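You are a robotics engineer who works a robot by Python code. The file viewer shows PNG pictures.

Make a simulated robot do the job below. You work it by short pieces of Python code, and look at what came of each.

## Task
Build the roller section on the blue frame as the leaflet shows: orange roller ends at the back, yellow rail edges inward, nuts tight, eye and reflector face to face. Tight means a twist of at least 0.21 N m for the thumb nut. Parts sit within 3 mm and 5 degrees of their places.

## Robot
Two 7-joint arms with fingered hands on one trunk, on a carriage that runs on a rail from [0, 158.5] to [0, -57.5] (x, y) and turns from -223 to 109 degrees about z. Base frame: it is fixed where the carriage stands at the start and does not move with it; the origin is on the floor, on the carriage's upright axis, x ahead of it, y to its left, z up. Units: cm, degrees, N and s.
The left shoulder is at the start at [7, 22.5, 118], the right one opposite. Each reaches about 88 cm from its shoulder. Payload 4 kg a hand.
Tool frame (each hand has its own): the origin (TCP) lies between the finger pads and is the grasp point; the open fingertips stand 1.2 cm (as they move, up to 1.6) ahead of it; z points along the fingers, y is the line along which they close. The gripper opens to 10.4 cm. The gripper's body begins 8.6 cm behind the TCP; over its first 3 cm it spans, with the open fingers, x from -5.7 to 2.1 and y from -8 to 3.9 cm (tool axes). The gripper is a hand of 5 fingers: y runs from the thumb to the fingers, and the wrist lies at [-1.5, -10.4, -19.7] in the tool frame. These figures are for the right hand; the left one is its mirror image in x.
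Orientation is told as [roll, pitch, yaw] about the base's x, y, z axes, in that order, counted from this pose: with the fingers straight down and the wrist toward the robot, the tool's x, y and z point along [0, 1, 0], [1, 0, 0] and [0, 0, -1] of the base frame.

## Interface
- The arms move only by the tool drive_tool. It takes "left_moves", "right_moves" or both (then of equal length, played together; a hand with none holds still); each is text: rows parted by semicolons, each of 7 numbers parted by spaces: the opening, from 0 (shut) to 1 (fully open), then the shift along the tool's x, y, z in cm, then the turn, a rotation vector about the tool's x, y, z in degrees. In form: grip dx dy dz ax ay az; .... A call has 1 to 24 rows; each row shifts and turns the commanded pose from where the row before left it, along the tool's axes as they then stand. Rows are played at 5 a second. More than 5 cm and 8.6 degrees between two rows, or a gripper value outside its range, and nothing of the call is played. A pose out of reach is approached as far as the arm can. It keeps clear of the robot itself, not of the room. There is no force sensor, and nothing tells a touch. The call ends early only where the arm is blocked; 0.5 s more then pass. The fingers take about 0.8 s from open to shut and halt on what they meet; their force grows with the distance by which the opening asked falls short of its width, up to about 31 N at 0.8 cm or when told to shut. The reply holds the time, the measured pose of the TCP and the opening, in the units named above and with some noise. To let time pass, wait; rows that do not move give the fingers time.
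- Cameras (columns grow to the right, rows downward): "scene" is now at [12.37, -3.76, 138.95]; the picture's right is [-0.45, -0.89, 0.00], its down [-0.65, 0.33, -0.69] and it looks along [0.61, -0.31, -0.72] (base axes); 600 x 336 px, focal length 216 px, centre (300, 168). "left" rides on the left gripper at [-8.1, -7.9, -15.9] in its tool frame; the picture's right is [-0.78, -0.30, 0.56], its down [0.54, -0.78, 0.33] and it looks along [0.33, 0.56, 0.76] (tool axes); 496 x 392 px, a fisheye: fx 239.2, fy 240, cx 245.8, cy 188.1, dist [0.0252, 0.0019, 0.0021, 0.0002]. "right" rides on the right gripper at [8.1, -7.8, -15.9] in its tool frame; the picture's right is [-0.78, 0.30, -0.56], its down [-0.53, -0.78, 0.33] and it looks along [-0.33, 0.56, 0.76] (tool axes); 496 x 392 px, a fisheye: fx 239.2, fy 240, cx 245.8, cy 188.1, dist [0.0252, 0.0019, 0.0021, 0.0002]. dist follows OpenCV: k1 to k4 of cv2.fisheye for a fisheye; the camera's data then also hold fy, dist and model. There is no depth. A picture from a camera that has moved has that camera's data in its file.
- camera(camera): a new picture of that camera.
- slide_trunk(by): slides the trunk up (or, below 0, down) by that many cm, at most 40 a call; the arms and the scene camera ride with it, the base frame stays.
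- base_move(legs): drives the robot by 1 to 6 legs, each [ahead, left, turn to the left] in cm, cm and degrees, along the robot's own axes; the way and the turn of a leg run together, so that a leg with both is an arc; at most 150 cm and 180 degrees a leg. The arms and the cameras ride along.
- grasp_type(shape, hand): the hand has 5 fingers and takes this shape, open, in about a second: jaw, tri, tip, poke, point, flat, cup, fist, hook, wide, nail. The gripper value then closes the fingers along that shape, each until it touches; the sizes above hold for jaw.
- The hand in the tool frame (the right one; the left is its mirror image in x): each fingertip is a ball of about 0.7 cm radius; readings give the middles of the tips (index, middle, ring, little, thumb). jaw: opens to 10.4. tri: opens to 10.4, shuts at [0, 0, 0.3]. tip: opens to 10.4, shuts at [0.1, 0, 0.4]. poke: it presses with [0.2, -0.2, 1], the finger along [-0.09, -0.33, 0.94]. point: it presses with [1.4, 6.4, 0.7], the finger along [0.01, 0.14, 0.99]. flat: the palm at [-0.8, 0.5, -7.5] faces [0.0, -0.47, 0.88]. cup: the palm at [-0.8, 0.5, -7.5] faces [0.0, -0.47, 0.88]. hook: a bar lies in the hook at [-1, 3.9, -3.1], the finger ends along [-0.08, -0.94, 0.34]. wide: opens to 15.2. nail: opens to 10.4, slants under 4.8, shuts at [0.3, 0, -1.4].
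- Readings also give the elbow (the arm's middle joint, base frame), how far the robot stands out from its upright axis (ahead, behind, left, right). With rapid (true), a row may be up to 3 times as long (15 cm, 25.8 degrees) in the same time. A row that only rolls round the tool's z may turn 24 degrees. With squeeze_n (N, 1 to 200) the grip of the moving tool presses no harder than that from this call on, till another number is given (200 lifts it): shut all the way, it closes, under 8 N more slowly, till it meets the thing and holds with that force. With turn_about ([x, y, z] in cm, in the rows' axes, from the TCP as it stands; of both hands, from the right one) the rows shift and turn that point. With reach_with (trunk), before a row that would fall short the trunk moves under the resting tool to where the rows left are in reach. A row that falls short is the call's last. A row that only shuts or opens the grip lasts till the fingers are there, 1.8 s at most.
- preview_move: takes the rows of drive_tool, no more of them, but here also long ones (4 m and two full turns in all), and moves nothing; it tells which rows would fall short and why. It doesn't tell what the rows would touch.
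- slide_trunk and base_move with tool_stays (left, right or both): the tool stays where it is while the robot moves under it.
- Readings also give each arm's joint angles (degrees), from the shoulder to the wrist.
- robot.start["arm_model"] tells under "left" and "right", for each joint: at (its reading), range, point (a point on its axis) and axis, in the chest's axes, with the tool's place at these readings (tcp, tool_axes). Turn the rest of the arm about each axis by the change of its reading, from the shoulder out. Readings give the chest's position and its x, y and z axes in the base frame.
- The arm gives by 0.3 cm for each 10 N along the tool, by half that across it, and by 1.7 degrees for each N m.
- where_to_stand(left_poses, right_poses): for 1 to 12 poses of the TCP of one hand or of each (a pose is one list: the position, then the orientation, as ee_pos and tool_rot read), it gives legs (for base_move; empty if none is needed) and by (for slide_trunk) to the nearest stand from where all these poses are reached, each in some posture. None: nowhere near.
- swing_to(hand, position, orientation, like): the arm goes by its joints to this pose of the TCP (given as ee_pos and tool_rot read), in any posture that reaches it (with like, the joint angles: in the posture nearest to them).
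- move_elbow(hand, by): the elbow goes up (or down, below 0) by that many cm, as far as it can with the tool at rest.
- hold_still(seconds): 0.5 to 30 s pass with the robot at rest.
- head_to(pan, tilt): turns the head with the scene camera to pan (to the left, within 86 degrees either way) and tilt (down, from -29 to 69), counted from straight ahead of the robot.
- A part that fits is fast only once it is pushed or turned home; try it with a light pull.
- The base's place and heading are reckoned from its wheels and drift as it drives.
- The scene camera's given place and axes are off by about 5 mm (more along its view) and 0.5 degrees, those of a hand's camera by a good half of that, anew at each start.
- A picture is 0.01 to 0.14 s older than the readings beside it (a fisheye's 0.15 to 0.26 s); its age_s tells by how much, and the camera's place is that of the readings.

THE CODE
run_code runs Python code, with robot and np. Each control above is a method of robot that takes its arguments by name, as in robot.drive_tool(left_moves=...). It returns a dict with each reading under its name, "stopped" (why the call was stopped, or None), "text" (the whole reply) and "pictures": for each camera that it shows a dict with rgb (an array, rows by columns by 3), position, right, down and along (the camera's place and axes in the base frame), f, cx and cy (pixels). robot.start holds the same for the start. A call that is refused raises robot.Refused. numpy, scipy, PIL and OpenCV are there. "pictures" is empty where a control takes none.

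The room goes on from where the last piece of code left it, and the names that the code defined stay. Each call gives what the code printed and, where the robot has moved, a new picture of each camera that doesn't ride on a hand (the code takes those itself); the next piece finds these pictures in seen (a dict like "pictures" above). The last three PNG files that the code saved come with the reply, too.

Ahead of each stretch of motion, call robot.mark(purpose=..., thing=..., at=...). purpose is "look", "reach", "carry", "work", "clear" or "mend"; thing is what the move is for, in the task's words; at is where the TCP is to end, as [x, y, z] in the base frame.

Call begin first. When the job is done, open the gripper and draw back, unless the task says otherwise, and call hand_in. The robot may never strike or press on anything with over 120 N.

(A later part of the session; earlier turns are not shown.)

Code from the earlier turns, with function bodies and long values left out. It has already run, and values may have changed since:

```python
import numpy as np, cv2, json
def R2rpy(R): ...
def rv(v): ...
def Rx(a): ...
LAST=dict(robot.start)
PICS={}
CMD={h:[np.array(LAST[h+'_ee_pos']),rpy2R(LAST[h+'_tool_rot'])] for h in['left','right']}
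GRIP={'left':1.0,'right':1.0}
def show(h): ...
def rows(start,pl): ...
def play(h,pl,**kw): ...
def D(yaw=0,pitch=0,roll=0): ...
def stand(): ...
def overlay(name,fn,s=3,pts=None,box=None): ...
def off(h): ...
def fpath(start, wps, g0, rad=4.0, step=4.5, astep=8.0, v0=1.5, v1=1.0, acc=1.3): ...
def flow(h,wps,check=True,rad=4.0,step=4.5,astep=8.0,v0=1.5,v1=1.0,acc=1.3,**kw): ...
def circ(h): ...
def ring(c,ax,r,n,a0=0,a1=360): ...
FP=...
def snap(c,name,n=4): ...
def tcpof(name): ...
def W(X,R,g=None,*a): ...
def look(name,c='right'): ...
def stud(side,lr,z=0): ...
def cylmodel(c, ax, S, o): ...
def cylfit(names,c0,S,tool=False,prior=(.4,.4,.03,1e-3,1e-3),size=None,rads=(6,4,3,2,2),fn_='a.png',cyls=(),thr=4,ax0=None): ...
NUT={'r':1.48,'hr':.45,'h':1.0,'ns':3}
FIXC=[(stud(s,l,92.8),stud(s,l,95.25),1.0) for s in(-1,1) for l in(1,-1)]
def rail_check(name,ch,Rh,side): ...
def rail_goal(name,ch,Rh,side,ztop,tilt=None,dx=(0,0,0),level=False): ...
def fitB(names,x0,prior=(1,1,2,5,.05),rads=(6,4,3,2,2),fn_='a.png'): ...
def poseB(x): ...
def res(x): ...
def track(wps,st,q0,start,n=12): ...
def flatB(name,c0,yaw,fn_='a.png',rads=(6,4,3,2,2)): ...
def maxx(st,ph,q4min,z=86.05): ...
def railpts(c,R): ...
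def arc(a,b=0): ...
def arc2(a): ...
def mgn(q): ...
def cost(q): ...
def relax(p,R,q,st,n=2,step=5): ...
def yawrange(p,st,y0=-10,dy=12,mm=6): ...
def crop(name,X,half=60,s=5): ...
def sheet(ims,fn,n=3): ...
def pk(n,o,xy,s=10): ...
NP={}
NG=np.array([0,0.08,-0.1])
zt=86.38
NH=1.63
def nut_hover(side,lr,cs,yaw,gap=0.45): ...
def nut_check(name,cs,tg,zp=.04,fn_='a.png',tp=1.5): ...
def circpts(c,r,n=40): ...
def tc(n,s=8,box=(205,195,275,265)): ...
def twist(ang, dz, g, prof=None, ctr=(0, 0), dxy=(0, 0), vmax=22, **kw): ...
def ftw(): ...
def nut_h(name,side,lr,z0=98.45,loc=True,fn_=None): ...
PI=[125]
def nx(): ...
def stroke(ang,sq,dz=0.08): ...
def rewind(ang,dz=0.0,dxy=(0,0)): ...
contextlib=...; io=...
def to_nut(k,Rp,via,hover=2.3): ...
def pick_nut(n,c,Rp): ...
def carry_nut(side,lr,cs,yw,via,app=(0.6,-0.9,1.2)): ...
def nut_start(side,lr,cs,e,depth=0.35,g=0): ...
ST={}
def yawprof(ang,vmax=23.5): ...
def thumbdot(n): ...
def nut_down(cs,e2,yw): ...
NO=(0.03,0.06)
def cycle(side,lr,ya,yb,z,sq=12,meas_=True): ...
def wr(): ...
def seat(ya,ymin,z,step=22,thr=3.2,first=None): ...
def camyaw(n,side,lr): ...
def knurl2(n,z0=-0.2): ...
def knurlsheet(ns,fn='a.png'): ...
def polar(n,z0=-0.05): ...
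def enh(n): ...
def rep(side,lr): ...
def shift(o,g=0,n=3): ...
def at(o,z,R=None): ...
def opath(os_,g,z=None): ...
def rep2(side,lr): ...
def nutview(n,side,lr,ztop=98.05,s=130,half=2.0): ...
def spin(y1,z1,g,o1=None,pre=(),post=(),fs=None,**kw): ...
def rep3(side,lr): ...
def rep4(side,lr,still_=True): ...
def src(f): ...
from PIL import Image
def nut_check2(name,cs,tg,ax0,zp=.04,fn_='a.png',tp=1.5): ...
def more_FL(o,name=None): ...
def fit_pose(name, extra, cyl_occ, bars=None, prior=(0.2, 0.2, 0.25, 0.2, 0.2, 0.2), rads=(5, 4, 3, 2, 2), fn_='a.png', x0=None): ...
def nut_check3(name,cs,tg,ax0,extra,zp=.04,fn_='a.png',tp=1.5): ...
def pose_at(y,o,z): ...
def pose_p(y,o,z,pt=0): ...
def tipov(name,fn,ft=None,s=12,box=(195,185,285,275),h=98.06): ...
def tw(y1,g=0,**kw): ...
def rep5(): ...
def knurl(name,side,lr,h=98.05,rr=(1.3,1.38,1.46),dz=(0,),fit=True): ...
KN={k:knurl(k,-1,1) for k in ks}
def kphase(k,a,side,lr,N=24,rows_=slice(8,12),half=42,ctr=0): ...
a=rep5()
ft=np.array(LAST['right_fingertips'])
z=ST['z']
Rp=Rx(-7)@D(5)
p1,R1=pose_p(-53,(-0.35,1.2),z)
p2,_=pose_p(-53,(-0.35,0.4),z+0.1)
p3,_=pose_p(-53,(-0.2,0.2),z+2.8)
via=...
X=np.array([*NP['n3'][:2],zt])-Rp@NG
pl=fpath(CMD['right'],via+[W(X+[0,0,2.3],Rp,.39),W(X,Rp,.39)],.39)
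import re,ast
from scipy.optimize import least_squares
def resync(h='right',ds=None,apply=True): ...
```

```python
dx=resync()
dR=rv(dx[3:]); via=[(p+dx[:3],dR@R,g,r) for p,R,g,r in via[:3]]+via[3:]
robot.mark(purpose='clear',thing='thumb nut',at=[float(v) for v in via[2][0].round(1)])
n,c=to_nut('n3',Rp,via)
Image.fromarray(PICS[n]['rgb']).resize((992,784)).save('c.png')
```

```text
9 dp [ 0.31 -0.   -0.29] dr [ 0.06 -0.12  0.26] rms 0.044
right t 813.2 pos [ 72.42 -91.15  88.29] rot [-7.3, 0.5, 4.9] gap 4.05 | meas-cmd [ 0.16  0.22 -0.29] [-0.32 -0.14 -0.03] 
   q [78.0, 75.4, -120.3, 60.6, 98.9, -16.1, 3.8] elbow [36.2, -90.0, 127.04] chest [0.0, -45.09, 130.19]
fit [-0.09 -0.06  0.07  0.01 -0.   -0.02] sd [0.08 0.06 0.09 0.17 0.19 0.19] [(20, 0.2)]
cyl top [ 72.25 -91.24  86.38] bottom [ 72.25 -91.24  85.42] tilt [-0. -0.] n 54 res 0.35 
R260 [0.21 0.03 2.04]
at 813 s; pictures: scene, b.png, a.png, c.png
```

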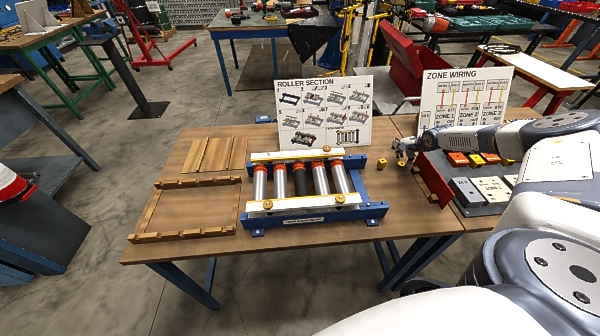

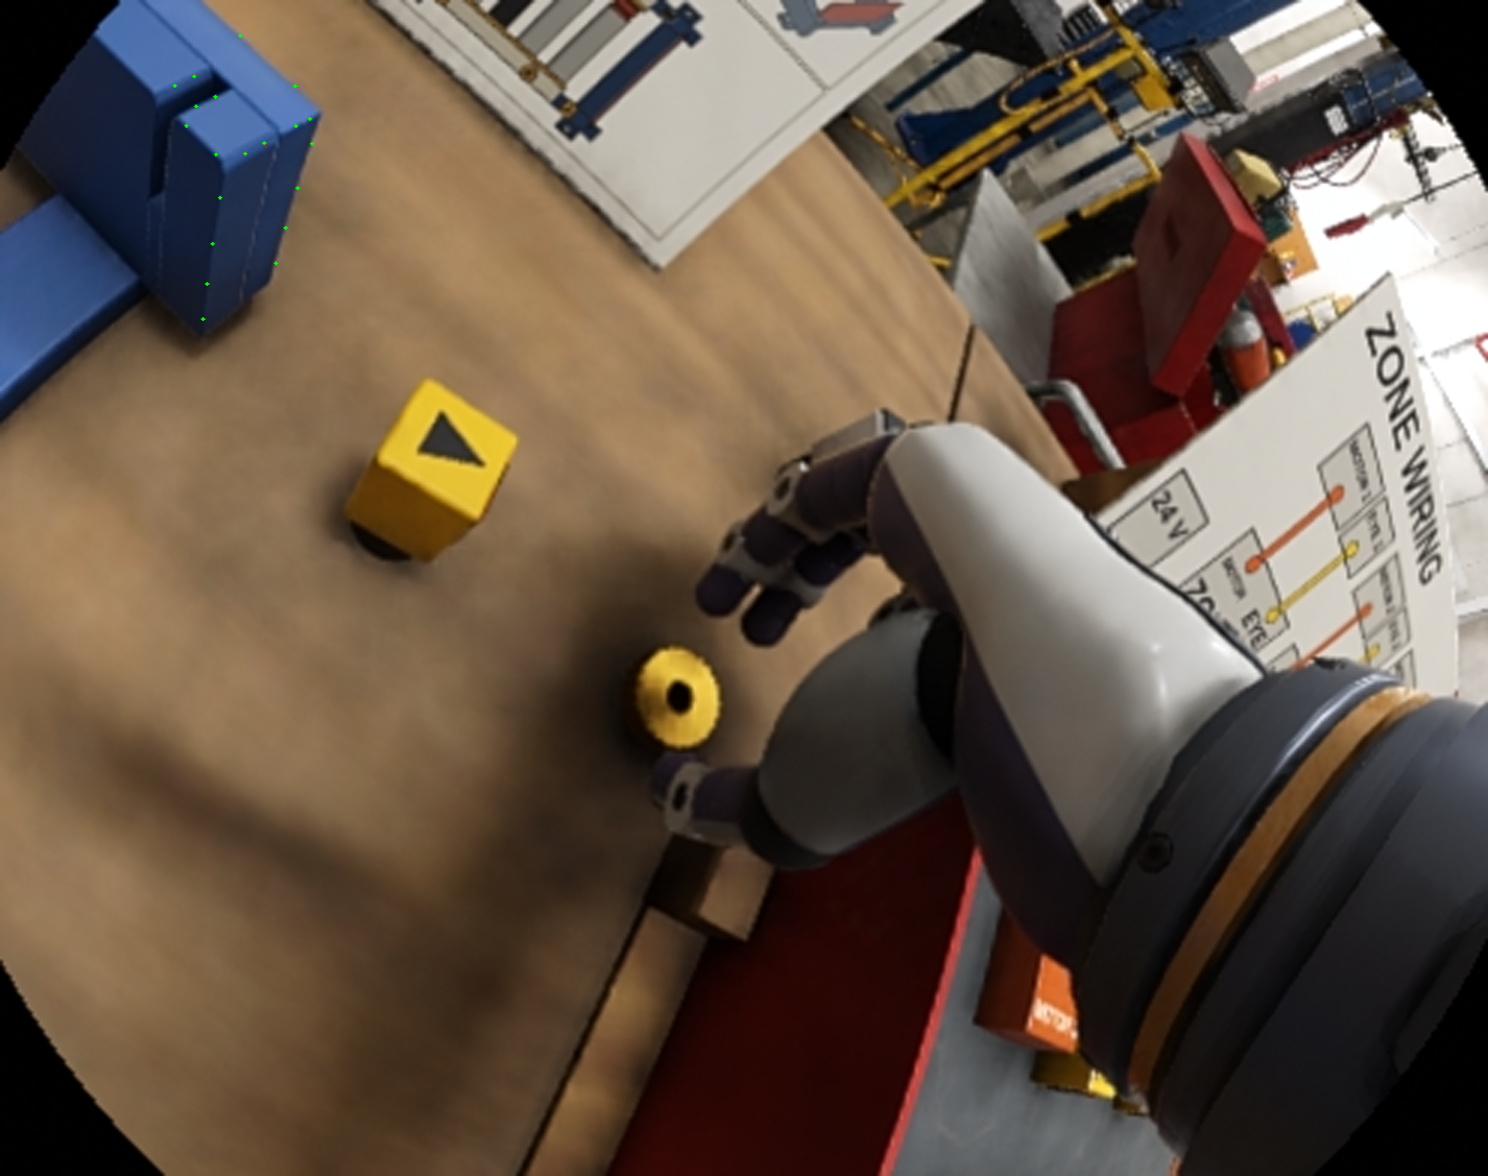

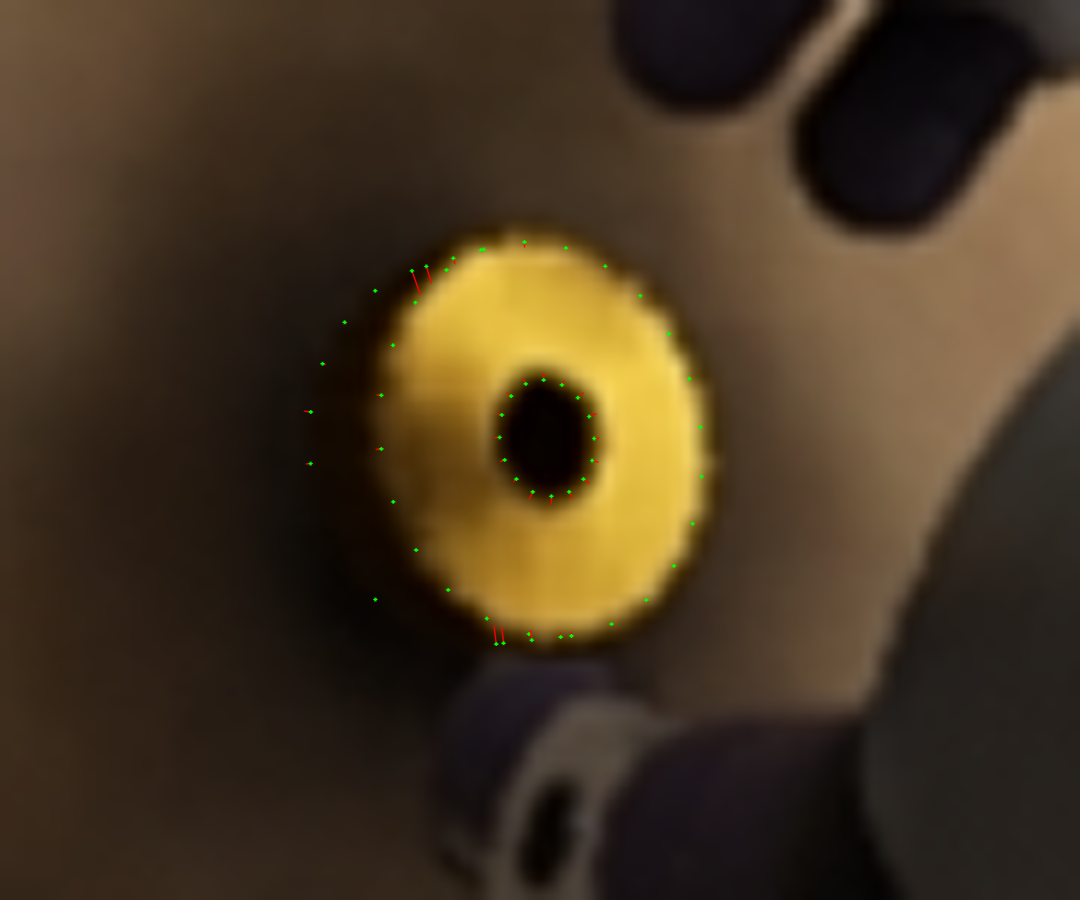

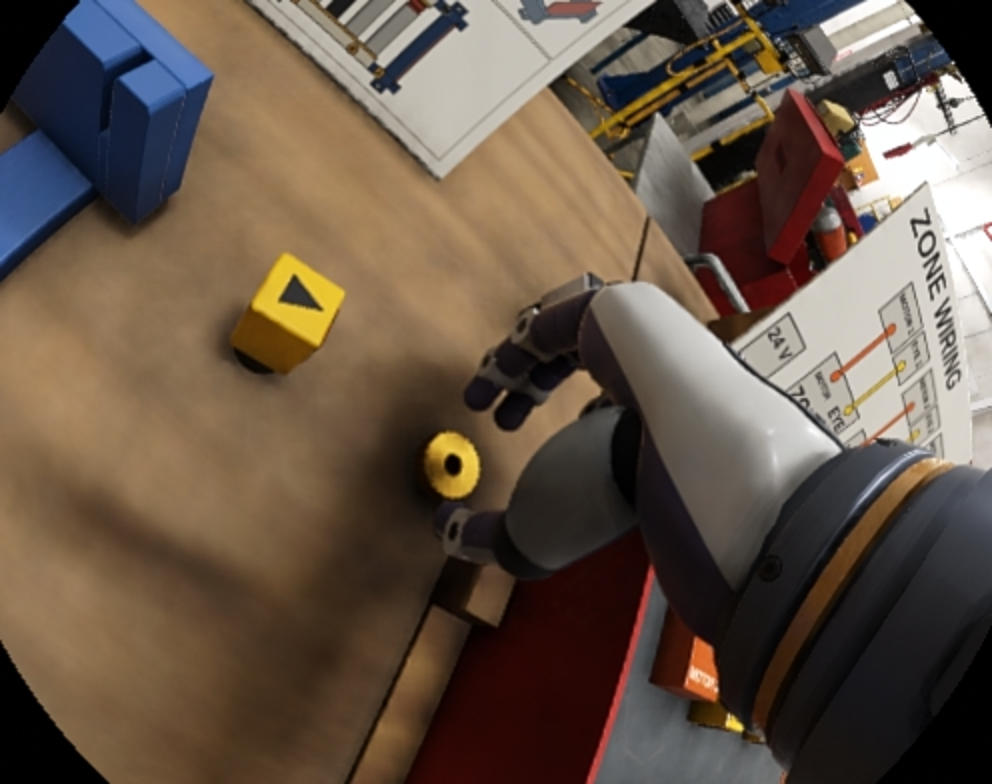

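```python
zin=pick_nut(n,c,Rp); print(zin)
n2='R%d'%PI[0]; t,R=tcpof(n2); ax0=R.T@np.array([0,0,-1.])
cs,ax=cylfit(n2,[0.03,0.06,zin],NUT,tool=True,prior=(.3,.3,.05,1.5,1.5),rads=(4,3,2,2),fn_='a.png',ax0=ax0)
print(ax0,ax, LAST['right_fingertips'])
side,lr=1,1
x0,R0_=CMD['right'][0].copy(),CMD['right'][1].copy()
lean=D(5).T@Rx(-6)@D(5)
yw=85
Rh=D(yw)@lean
axn=Rh.T@np.array([0,0,-1.])
Xh=stud(side,lr,FP['sz']+0.65+NH)-Rh@cs
wps=[(x0+[0,0.15,2],R0_,0,1),W([71.5,-88.5,97],Rx(-7)@D(8),0,4),W([68,-78,103],D(22)@lean,0,6),W([71.2,-42,103],D(yw-5)@lean,0,3),W(Xh+[-0.2,-0.9,1.2],Rh,0,1),W(Xh,Rh,0)]
print(Xh,axn)
print(track(wps,stand(),LAST['right_joint angles'],CMD['right']))
```

```text
right t 815.8 pos [ 72.21 -91.37  86.44] rot [-6.7, 0.5, 5.0] gap 2.42 | meas-cmd [0.02 0.07 0.01] [ 0.06 -0.17  0.05] 
   q [72.4, 73.5, -117.3, 57.4, 106.2, -13.9, -2.4] elbow [36.68, -89.33, 125.96] chest [-0.02, -45.07, 130.19]
(array([ 0.07, -0.08]), np.float64(2.05))
fit [-0.12 -0.06  0.01 -0.04 -0.03 -0.01] sd [0.09 0.07 0.09 0.18 0.18 0.19] [(16, 0.22)]
[ 72.07 -91.35  86.51]
0.12568561802709155
cyl top [0.04 0.03 0.12] bottom [0.15 0.03 1.08] tilt [ 0.8 -0.5] n 44 res 0.21 
[0.11617822 0.00817139 0.99319477] [ 0.10785359 -0.00576933  0.99415005] [[0.92, 1.79, 0.34], [-0.93, 1.71, 0.36], [-2.43, -0.71, -6.02], [-3.63, -0.88, -6.52], [0.01, -2.13, 0.27]]
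[ 72.41269081 -37.09719463 100.75797121] [0.1041307  0.00911026 0.9945219 ]
[(75, 59, 0.01), (82, 71, 0.0), (88, 86, 0.0), (86, 95, 0.0), (76, 94, 0.0), (65, 90, 0.0), (52, 80, 0.0), (39, 67, 0.0), (34, 60, 0.0)]
at 816 s; pictures: scene, a.png
```

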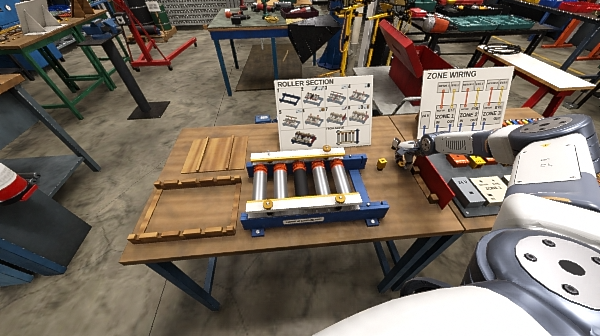

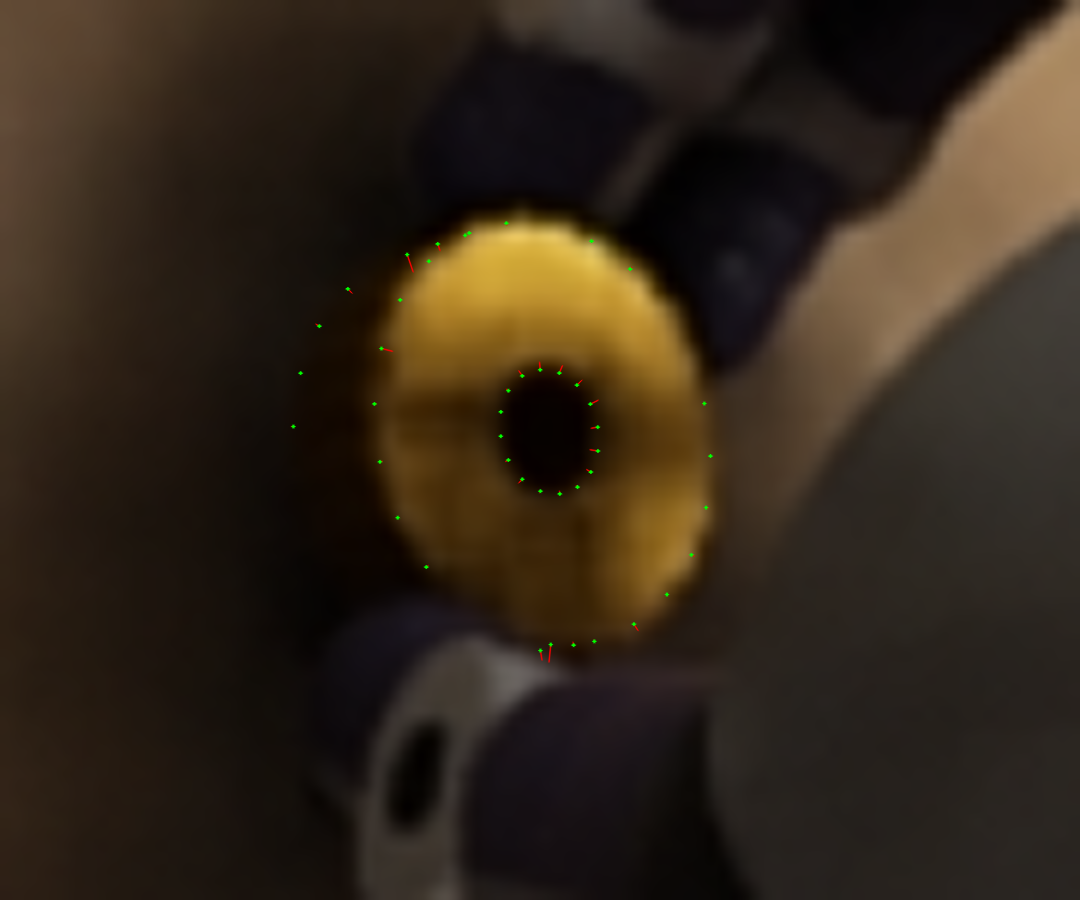

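```python
robot.mark(purpose='carry',thing='thumb nut',at=[float(v) for v in Xh.round(1)])
flow('right',wps,v0=0.6,v1=0.5)
n=nx(); look(n); show('right'); print(LAST["right joints allow a turn about the tool's z of"])
def mk_more(side,lr):
    def more(o):
        Xs,Ts,vs=[],[],[]
        for s_,l_ in [(1,1),(1,-1),(-1,1),(-1,-1)]:
            if (s_,l_)==(side,lr): continue
            X,Tn,v=cylmodel(stud(s_,l_,98.08),[0,0,-1.],NUT,o); Xs.append(X);Ts.append(Tn);vs.append(v)
        X2,T2=ring(stud(side,lr,96.55),[0,0,1.],0.46,16); Xs.append(X2);Ts.append(T2);vs.append(np.ones(len(X2),bool))
        return np.concatenate(Xs),np.concatenate(Ts),np.concatenate(vs)
    return more
more_BL=mk_more(1,1)
cs,e,ax=nut_check3(n,cs,stud(side,lr,FP['sz']),axn,more_BL)
t,R=tcpof(n)
fit_pose(n,more_BL,[(t+R@cs,t+R@(cs+ax*.96),NUT['r'])],fn_='c.png',prior=(.15,.15,.1,.2,.2,.2))
overlay(n,'b.png',12,{'hole':circpts(stud(side,lr,96.55),0.46),'tip':circpts(stud(side,lr,98.55),0.4),'hub':circpts(t+R@(cs+ax*NH),0.43)},(195,200,275,265))
```

```text
right t 820.4 pos [ 72.77 -37.06 100.81] rot [-6.3, 0.6, 84.7] gap 2.42 | meas-cmd [0.3  0.08 0.05] [-0.11 -0.31 -0.24] 
   q [85.8, 34.9, -98.3, 60.3, 115.3, -48.1, -50.3] elbow [48.69, -69.3, 126.63] chest [-0.01, -44.9, 129.15]
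[20.0, -40.0]
cyl top [ 0.07 -0.    0.12] bottom [0.18 0.03 1.07] tilt [-1.3  0.5] n 48 res 0.28 
fit [-0.05 -0.1   0.11 -0.18 -0.07  0.03] sd [0.02 0.02 0.03 0.12 0.09 0.05] [(80, 0.47)]
PN [-0.05 -0.1   0.11 -0.18 -0.07  0.03] bottom-target [ 0.29 -0.04  0.81] tool [-6.4  0.8 84.9] ax tool [0.112 0.032 0.993] ax world [ 0.001  0.018 -1.   ]
fit [-0.05 -0.1   0.11 -0.18 -0.07  0.04] sd [0.02 0.02 0.03 0.12 0.09 0.05] [(80, 0.47)]
at 820 s; pictures: scene, a.png, c.png, b.png
```

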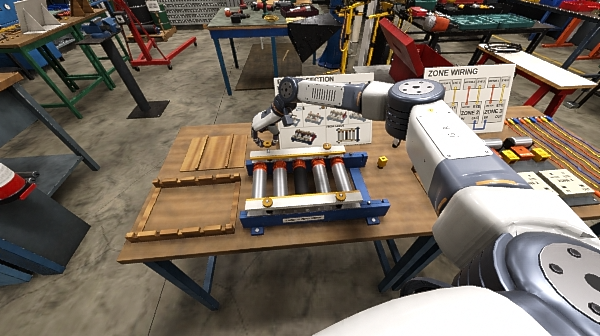

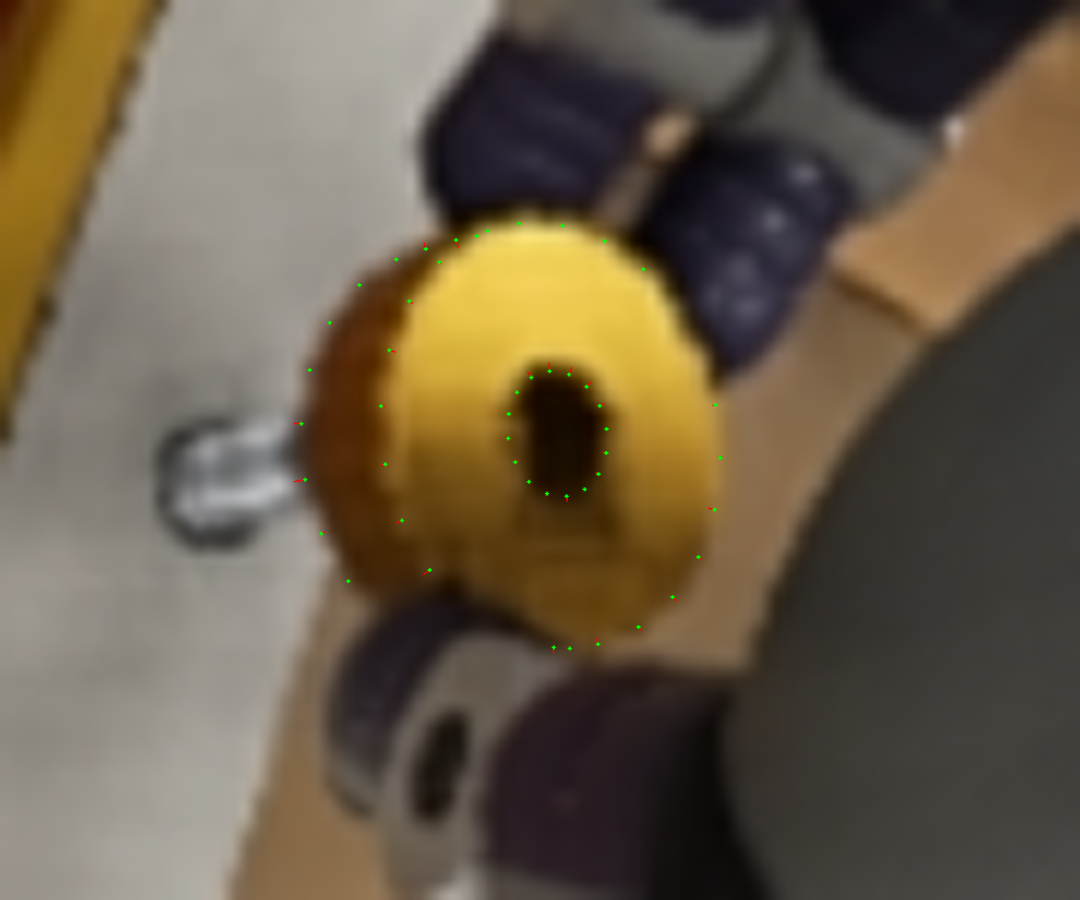

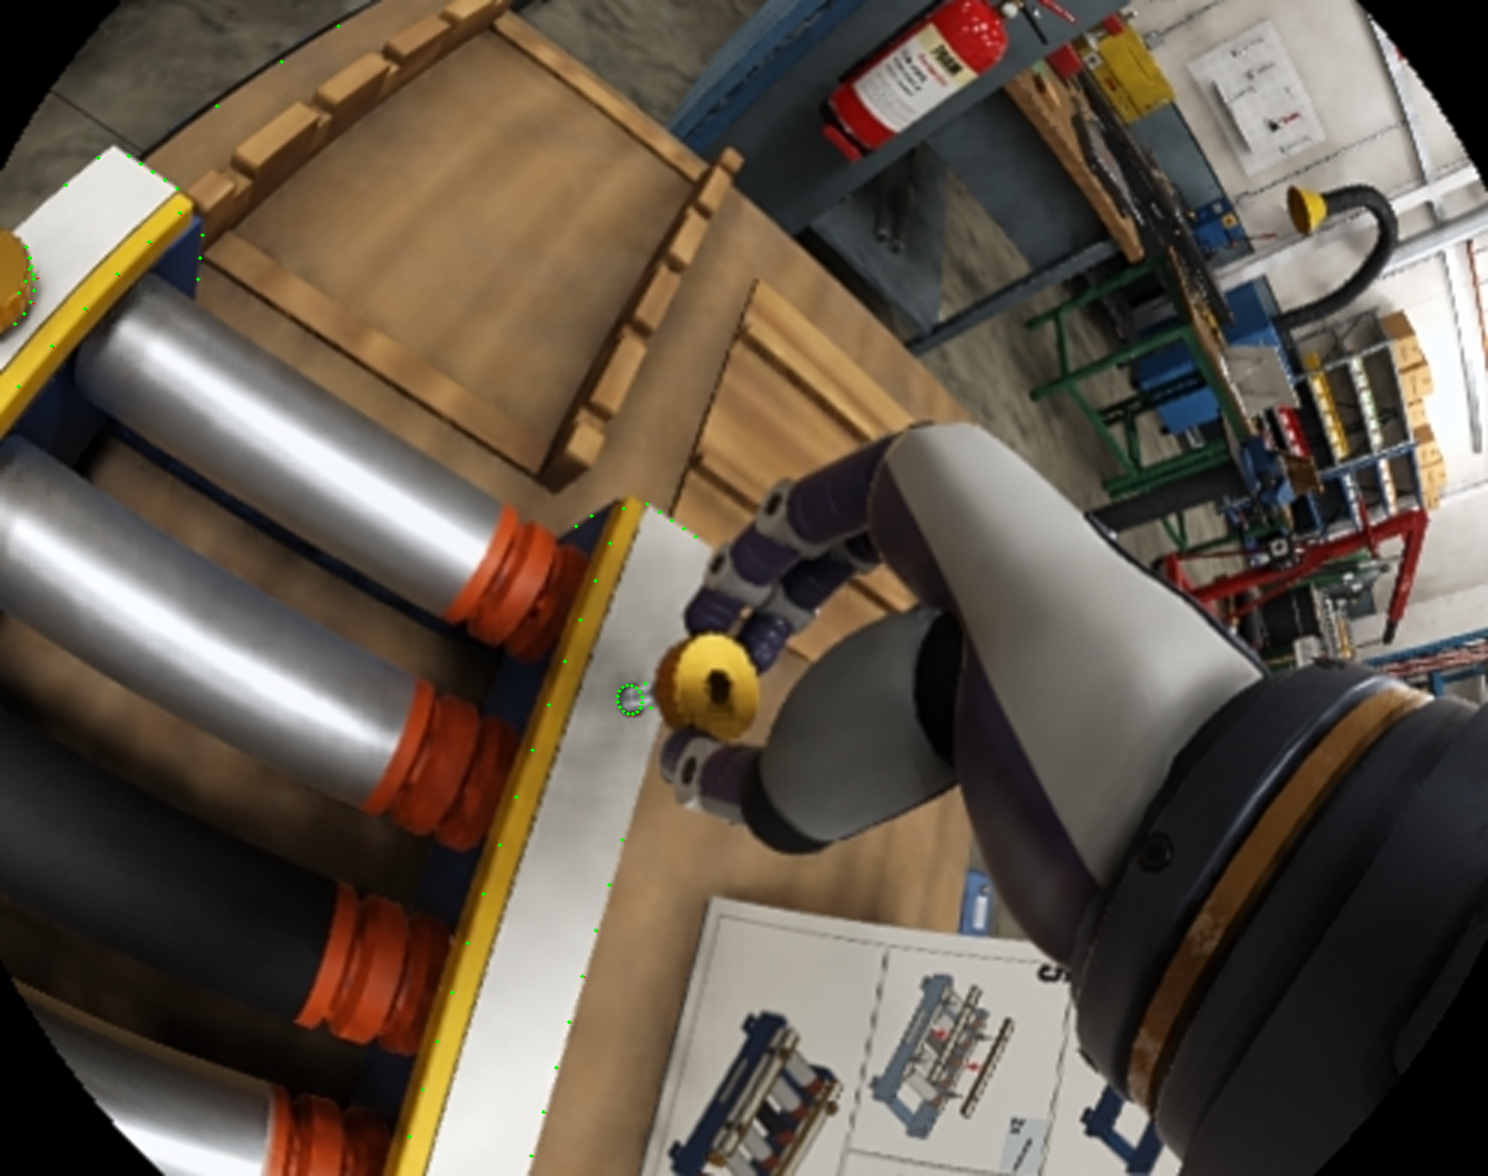

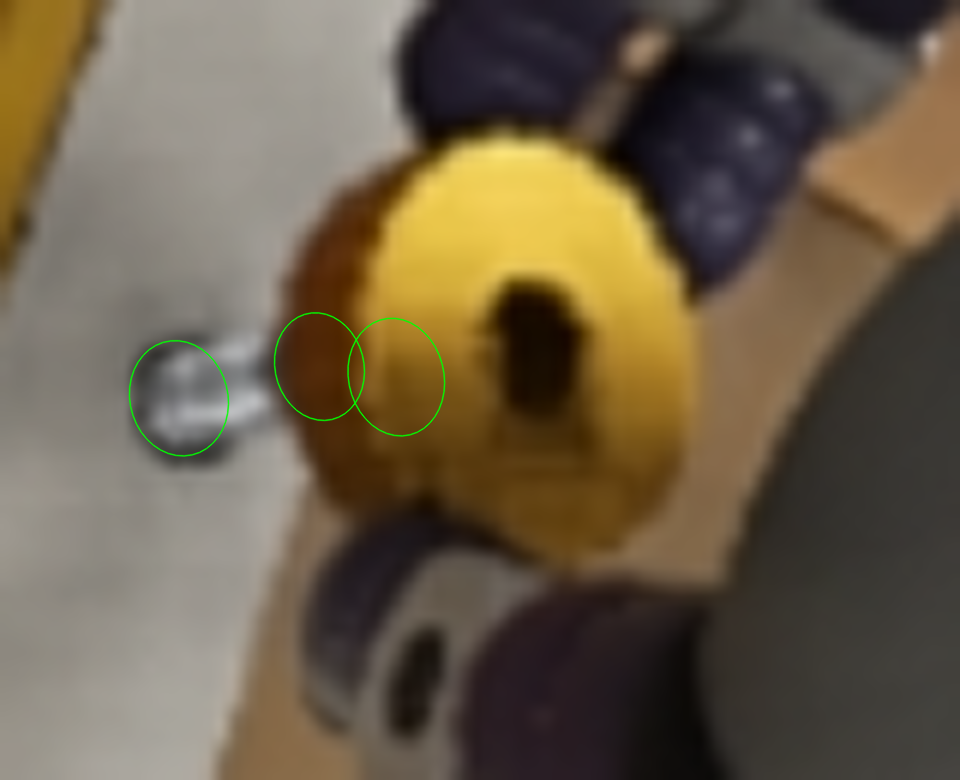

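```python
x0,R0_=CMD['right'][0].copy(),CMD['right'][1].copy()
ec=np.array([0.24,-0.04,0.81])
flow('right',[(x0+[-ec[0],-ec[1],-(ec[2]-0.4)],R0_,0,.1),(x0+[-ec[0],-ec[1],-ec[2]-0.3],R0_,0)],step=.35,v0=.2,v1=.2,acc=.1)
n1=nx(); look(n1); show('right')
cs2,e2,ax2=nut_check3(n1,cs,stud(side,lr,FP['sz']),ax,more_BL,zp=.08)
sheet([tc(n),tc(n1)],'b.png',2); print(LAST['right_fingertips'])
pl=[(np.array([72.39,-37.06,98.6]),D(y),0) for y in [85]+list(range(75,-86,-10))]
print(robot.preview_move(right_moves='; '.join(rows(CMD['right'],pl)))['text'][:700])
```

```text
right t 822.4 pos [ 72.4  -37.01  99.79] rot [-5.8, 0.5, 84.9] gap 2.41 | meas-cmd [0.17 0.09 0.14] [ 0.04  0.17 -0.05] 
   q [84.7, 34.9, -98.0, 60.6, 115.1, -47.4, -50.3] elbow [48.31, -69.12, 126.0] chest [-0.01, -44.9, 129.15]
cyl top [0.09 0.02 0.11] bottom [0.17 0.06 1.07] tilt [-0.2 -1.6] n 49 res 0.27 
fit [ 0.07 -0.1   0.09 -0.2  -0.2  -0.02] sd [0.02 0.02 0.03 0.11 0.09 0.05] [(67, 0.31)]
PN [ 0.07 -0.1   0.09 -0.2  -0.2  -0.02] bottom-target [-0.06  0.03 -0.21] tool [-6.   0.7 84.9] ax tool [0.085 0.036 0.996] ax world [ 0.021  0.022 -1.   ]
[[0.92, 1.79, 0.34], [-0.87, 1.66, 0.38], [-2.49, -0.49, -6.5], [-3.7, -0.6, -7.02], [0.13, -2.16, 0.29]]
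right hand would fall short: row 18 (row 18: joint 4 at its end (1 is at the shoulder); short by 0.1 cm and 5.0 degrees; the last pose is in reach with the trunk moved by -10.0 cm; with reach_with the robot looks for a place from which the rows are in reach)
right fingertips at the last pose, as now bent (base frame): [[73.5, -38.8, 98.2], [71.7, -38.9, 98.2], [69.9, -36.9, 105.1], [68.7, -36.8, 105.6], [72.4, -35.0, 98.3]]
at 822 s; pictures: scene, a.png, b.png
```

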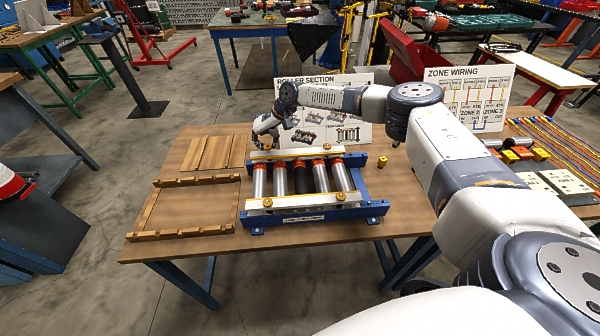

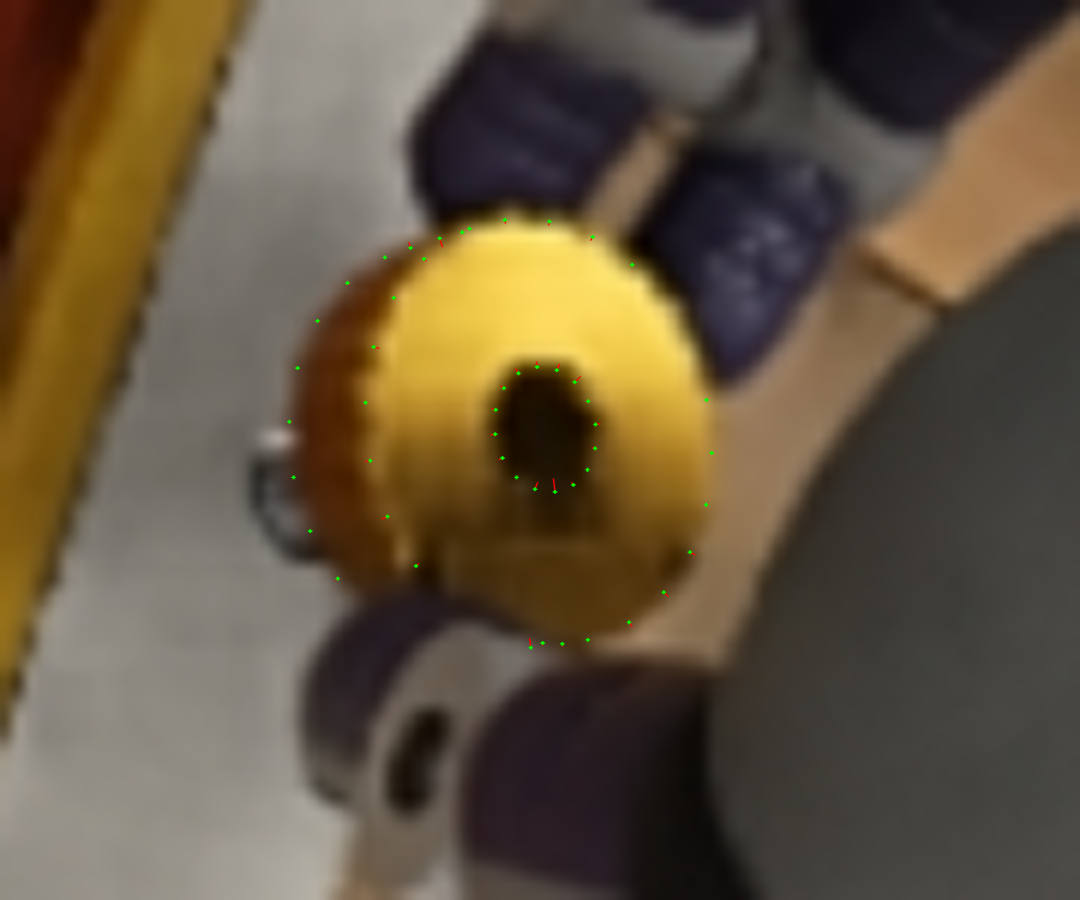

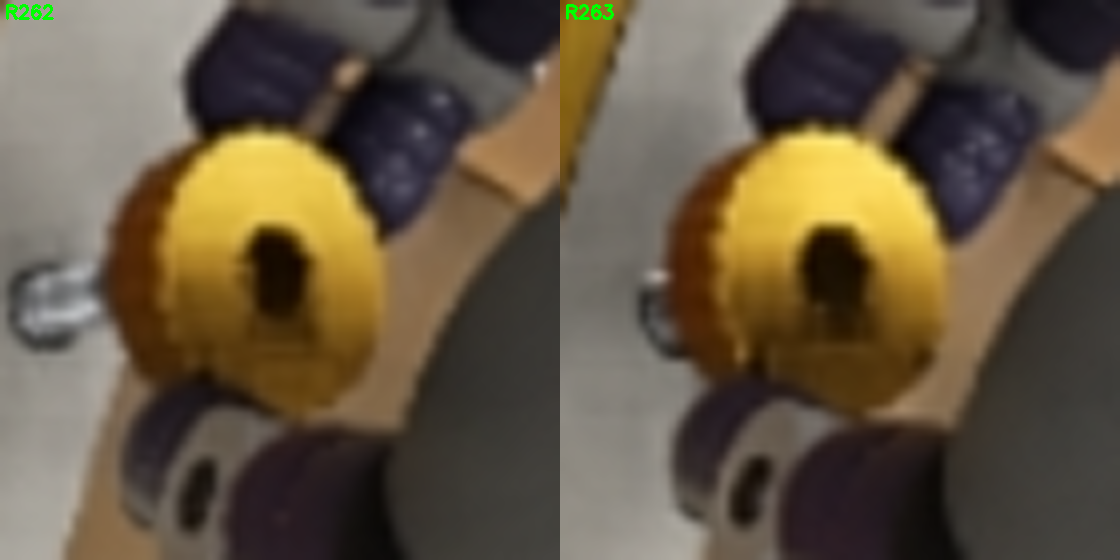

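```python
pl=[(np.array([72.39,-37.06,98.4]),D(y),0) for y in range(85,150,5)]
print(robot.preview_move(right_moves='; '.join(rows(CMD['right'],pl)))['text'][:200])
Cn=np.array([72.30,-37.05]); R1=D(yw); o=np.array([0.05,0.03]); z1=98.5
p1=np.array([*Cn,0])-R1@[o[0],o[1],0]; p1[2]=z1
robot.mark(purpose='work',thing='thumb nut',at=[72.4,-37.1,98.1])
x0,R0_=CMD['right'][0].copy(),CMD['right'][1].copy()
flow('right',[(x0+[0,0,-0.5],R0_,0,0.3),(p1,R1,0)],step=.35,v0=.25,v1=.15,acc=.15)
ST.clear(); ST.update(C=Cn,R=R1,y0=yw,y=yw,z=z1,o=o,sum=0)
show('right'); a=nx(); snap('right',a); print(circ('right'))
if abs(off('right')[2])<0.4:
    spin(-68,ST['z']-0.06,0,squeeze_n=10)
n=nx(); snap('right',n); show('right'); print(ST['sum'],circ('right'),LAST['right_fingertips'])
sheet([tc(a),tc(n)],'b.png',2)
```

```text
right hand would fall short: row 8, 9, 10, 11, 12, 13 (row 8: the arm is stretched; short by 0.1 cm and 4.0 degrees; no clear posture reaches the last pose from here; it does with the tool turned by [
right t 823.8 pos [ 72.44 -37.    98.58] rot [-0.2, 0.0, 84.7] gap 2.38 | meas-cmd [0.09 0.08 0.08] [-0.02 -0.2  -0.3 ] 
   q [81.8, 31.9, -94.8, 52.3, 120.0, -53.1, -55.0] elbow [48.3, -67.55, 124.77] chest [-0.0, -44.94, 129.15]
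(array([ 0.2 , -0.05]), np.float64(2.01))
right t 826.4 pos [ 72.36 -37.24  98.54] rot [0.3, -0.3, -67.7] gap 2.45 | meas-cmd [ 0.12 -0.2   0.1 ] [-0.16 -0.39  0.3 ] 
   q [84.3, 4.8, -106.5, 36.1, 68.7, -95.4, 123.2] elbow [46.55, -51.69, 125.87] chest [-0.1, -45.03, 129.79]
153 (array([ 0.05, -0.05]), np.float64(2.02)) [[0.81, 1.83, 0.4], [-0.98, 1.7, 0.3], [-2.49, -0.49, -6.5], [-3.7, -0.6, -7.02], [0.03, -2.07, 0.22]]
at 826 s; pictures: scene, b.png
```

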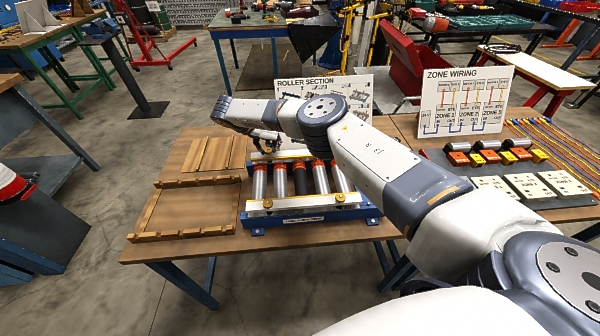

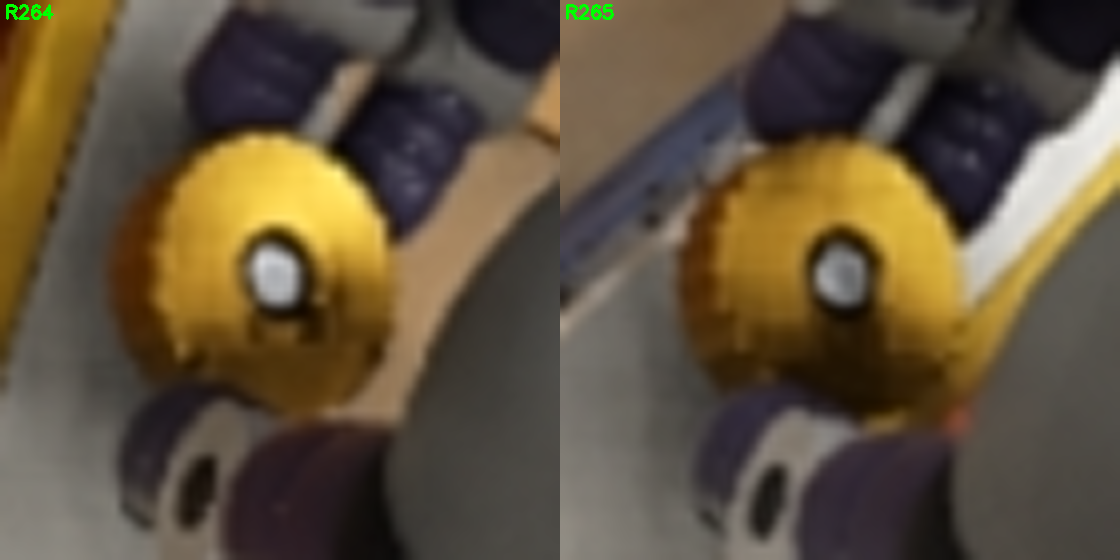

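```python
def cycle2(ya,yb,sq=10,ztop=98.47):
    z=ztop-0.000347*ST['sum']
    spin(ya,z,0.37,o1=NO,pre=(0.37,)); o0=off('right').round(2)
    spin(yb,z-0.000347*(ya-yb),0,pre=(0,),squeeze_n=sq); c,r=circ('right'); ft=np.array(LAST['right_fingertips'])
    print('sum',ST['sum'],'off',o0,off('right').round(2),'circ',c,r,'thumb',ft[4],'q4',LAST['right_joint angles'][3],'t',LAST['time'])
    return r>1.85 and np.abs(c).max()<0.45 and ft[4,2]>0.05 and abs(ft[4,0])<0.4
ns=[]
for i in range(4):
    ok=cycle2(100,-68); n=nx(); snap('right',n); ns.append(n)
    if not ok: break
for k in ns:
    with contextlib.redirect_stdout(io.StringIO()): h=nut_h(k,side,lr,98.3)
    print(k,round(h,2),tcpof(k)[0].round(2))
sheet([tc(k) for k in ns],'b.png',2)
```

```text
sum 321 off [-0.14 -0.2   0.04] [ 0.25 -0.09  0.03] circ [-0.05 -0.02] 2.01 thumb [ 0.05 -2.02  0.33] q4 35.8 t 833.8
sum 489 off [-0.14 -0.03  0.06] [ 0.18 -0.27  0.07] circ [-0.07 -0.06] 2.0 thumb [ 0.04 -2.06  0.36] q4 37.1 t 840.7
sum 657 off [-0.06 -0.03  0.12] [ 0.08 -0.13 -0.11] circ [-0.08  0.  ] 1.98 thumb [ 0.11 -1.97  0.26] q4 36.2 t 847.8
sum 825 off [ 0.03 -0.14 -0.16] [ 0.3  -0.06  0.11] circ [-0.17 -0.08] 2.01 thumb [ 0.05 -2.07  0.29] q4 36.5 t 855.0
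R266 98.43 [ 72.41 -37.03  98.45]
R267 98.37 [ 72.35 -37.06  98.4 ]
R268 98.34 [ 72.28 -37.01  98.29]
R269 98.26 [ 72.45 -37.01  98.26]
at 855 s; pictures: scene, b.png
```

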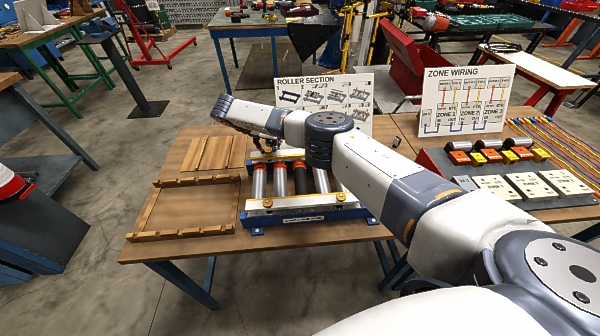

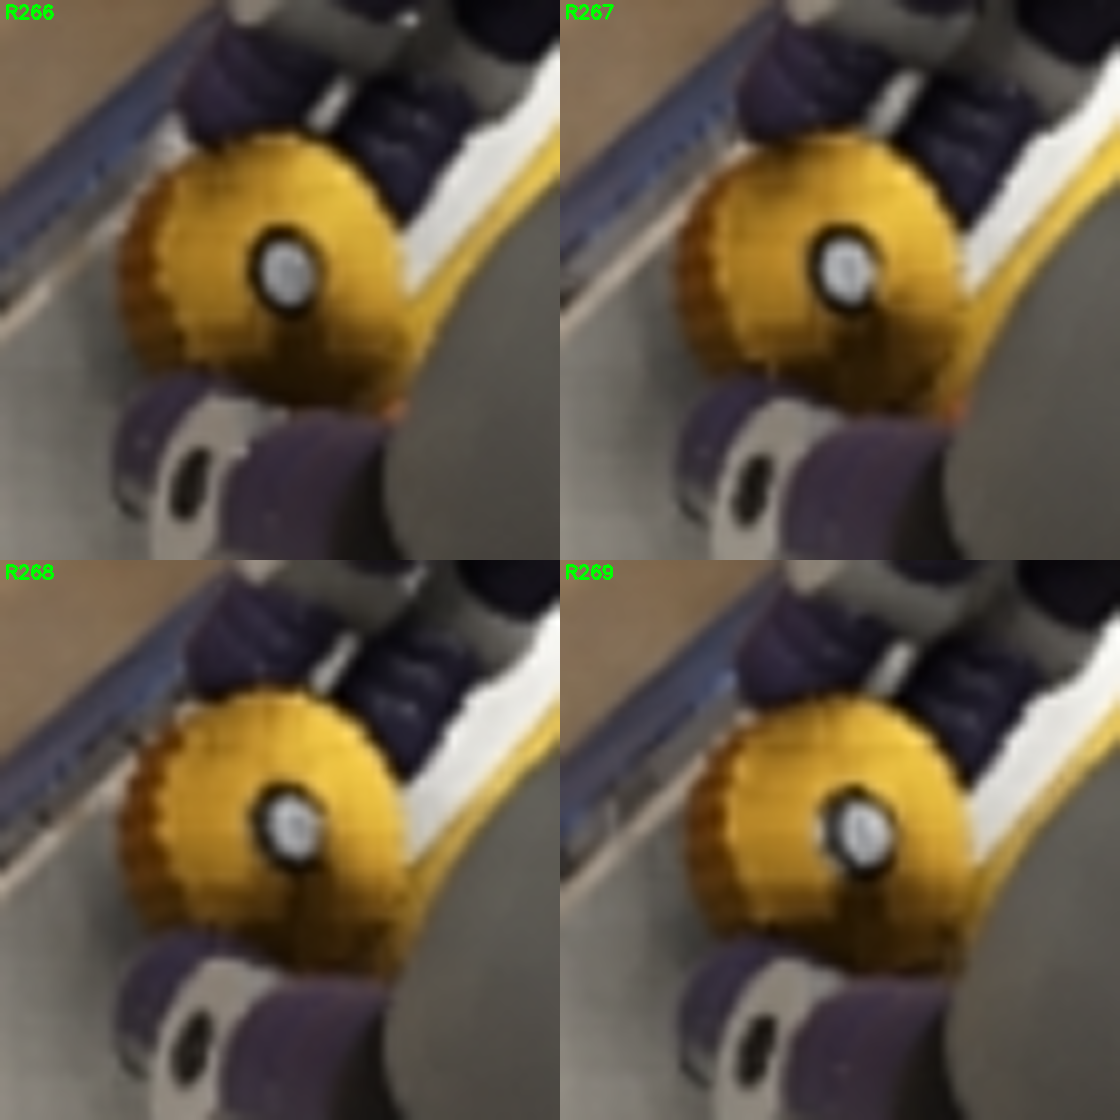

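```python
ns=[]
for i in range(3):
    ok=cycle2(100,-68); n=nx(); snap('right',n); ns.append(n)
    if not ok: break
for k in ns:
    with contextlib.redirect_stdout(io.StringIO()): h=nut_h(k,side,lr,98.15)
    print(k,round(h,2),tcpof(k)[0].round(2))
sheet([tc(k) for k in ns],'b.png',2)
```

```text
sum 993 off [-0.13 -0.01 -0.04] [ 0.08 -0.03  0.02] circ [ 0.   -0.01] 2.06 thumb [ 0.2  -2.06  0.38] q4 35.3 t 862.1
sum 1161 off [-0.06 -0.15 -0.1 ] [ 0.18 -0.07  0.01] circ [0.01 0.02] 2.0 thumb [ 0.15 -1.97  0.26] q4 37.0 t 868.9
sum 1329 off [-0.1  -0.02  0.  ] [ 0.32 -0.04 -0.01] circ [-0.06 -0.04] 1.98 thumb [ 0.07 -2.02  0.33] q4 37.0 t 876.0
R270 98.2 [ 72.32 -36.96  98.19]
R271 98.12 [ 72.35 -36.96  98.17]
R272 98.04 [ 72.43 -37.    97.97]
at 876 s; pictures: scene, b.png
```

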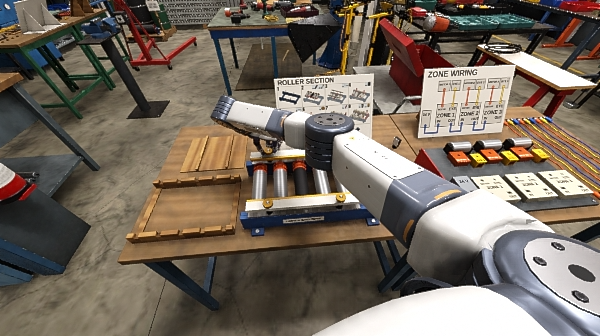

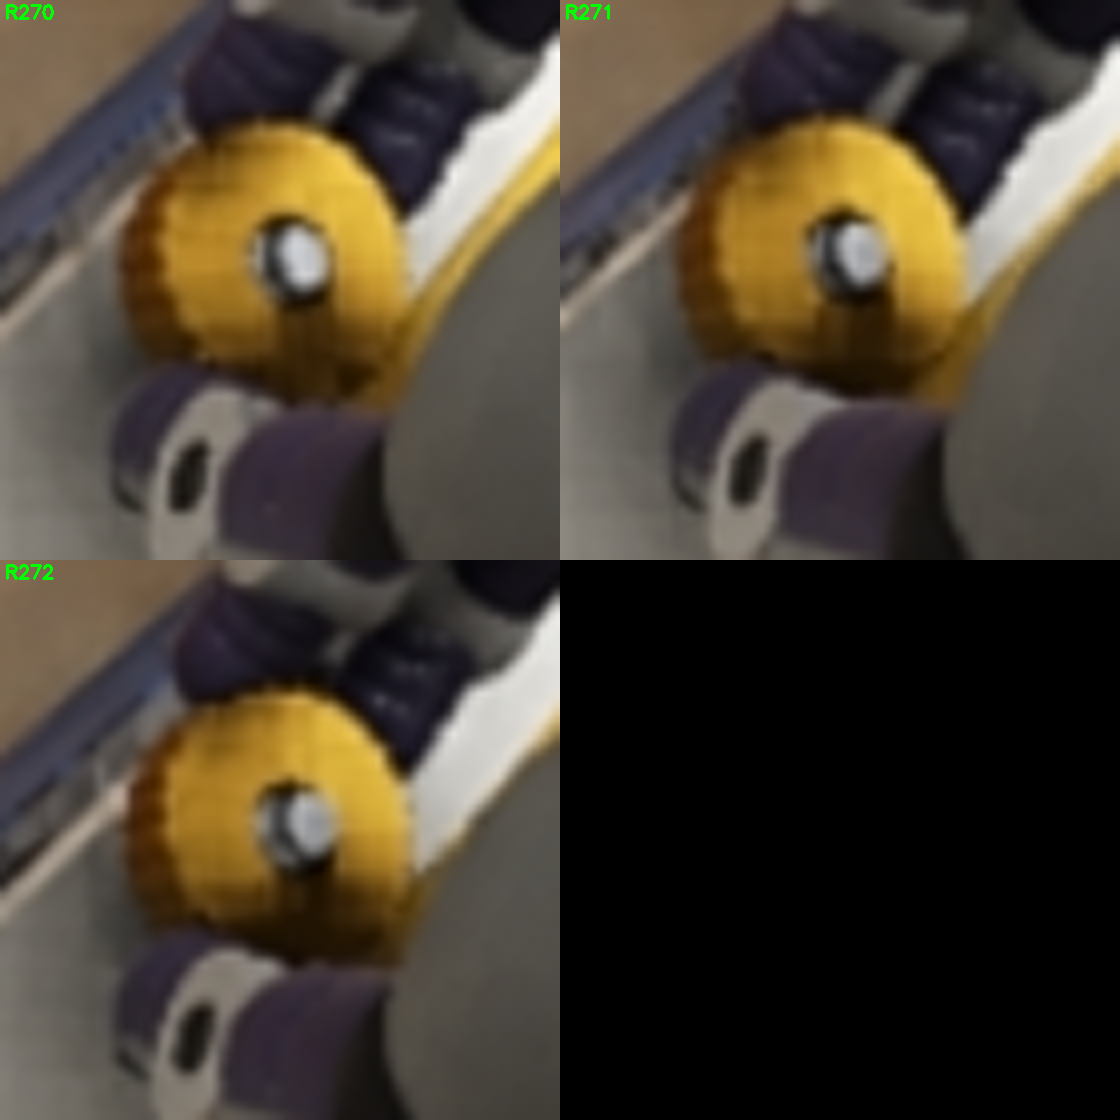

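```python
ST['C']=np.array([72.36,-37.07])
ok=cycle2(105,-3,ztop=98.5); a=nx(); snap('right',a)
z=98.05; ST['z']=z
pl1=[(*pose_p(-3,NO,z),0.37)]*2+[(*pose_p(-3,(0.12,oy),z),0.37) for oy in (0.6,1.15,1.6,1.9,2.05)]
pl2=[(*pose_p(yy,(0.12,2.05),z),0.37) for yy in (-11,-19,-27,-35,-43,-51)]
tx=robot.preview_move(right_moves='; '.join(rows(CMD['right'],pl1+pl2)))['text']; print(tx[:150])
if ok and 'every row' in tx:
    play('right',pl1,squeeze_n=30); ST['o']=np.array([0.12,2.05]); ns=[rep5()]
    tw(-27,0.37); ns.append(rep5())
    tw(-49.5,0.37); ns.append(rep5())
    sheet([tc(k) for k in [a]+ns],'b.png',2)
    for k in [a]+ns:
        KN[k]=knurl(k,side,lr); zz,az=kphase(k,KN[k],side,lr,24,ctr=-15); y=R2rpy(tcpof(k)[1])[2]; ph=(-np.degrees(np.angle(zz))/24)%15; print(k,'yaw %.0f amp %.3f phase %.1f hand %.1f'%(y,abs(zz),ph,(ph-y)%15))
```

```text
sum 1437 off [-0.06 -0.09 -0.08] [-0.1   0.19 -0.15] circ [-0.27  0.18] 1.67 thumb [ 0.09 -1.45  0.22] q4 76.9 t 882.4
every row is in reach
right fingertips at the last pose, as now bent (base frame): [[72.4, -36.3, 97.5], [71.1, -37.6, 97.5], [68.5, -37.1, 104.5], [6
at 882 s; pictures: scene
```

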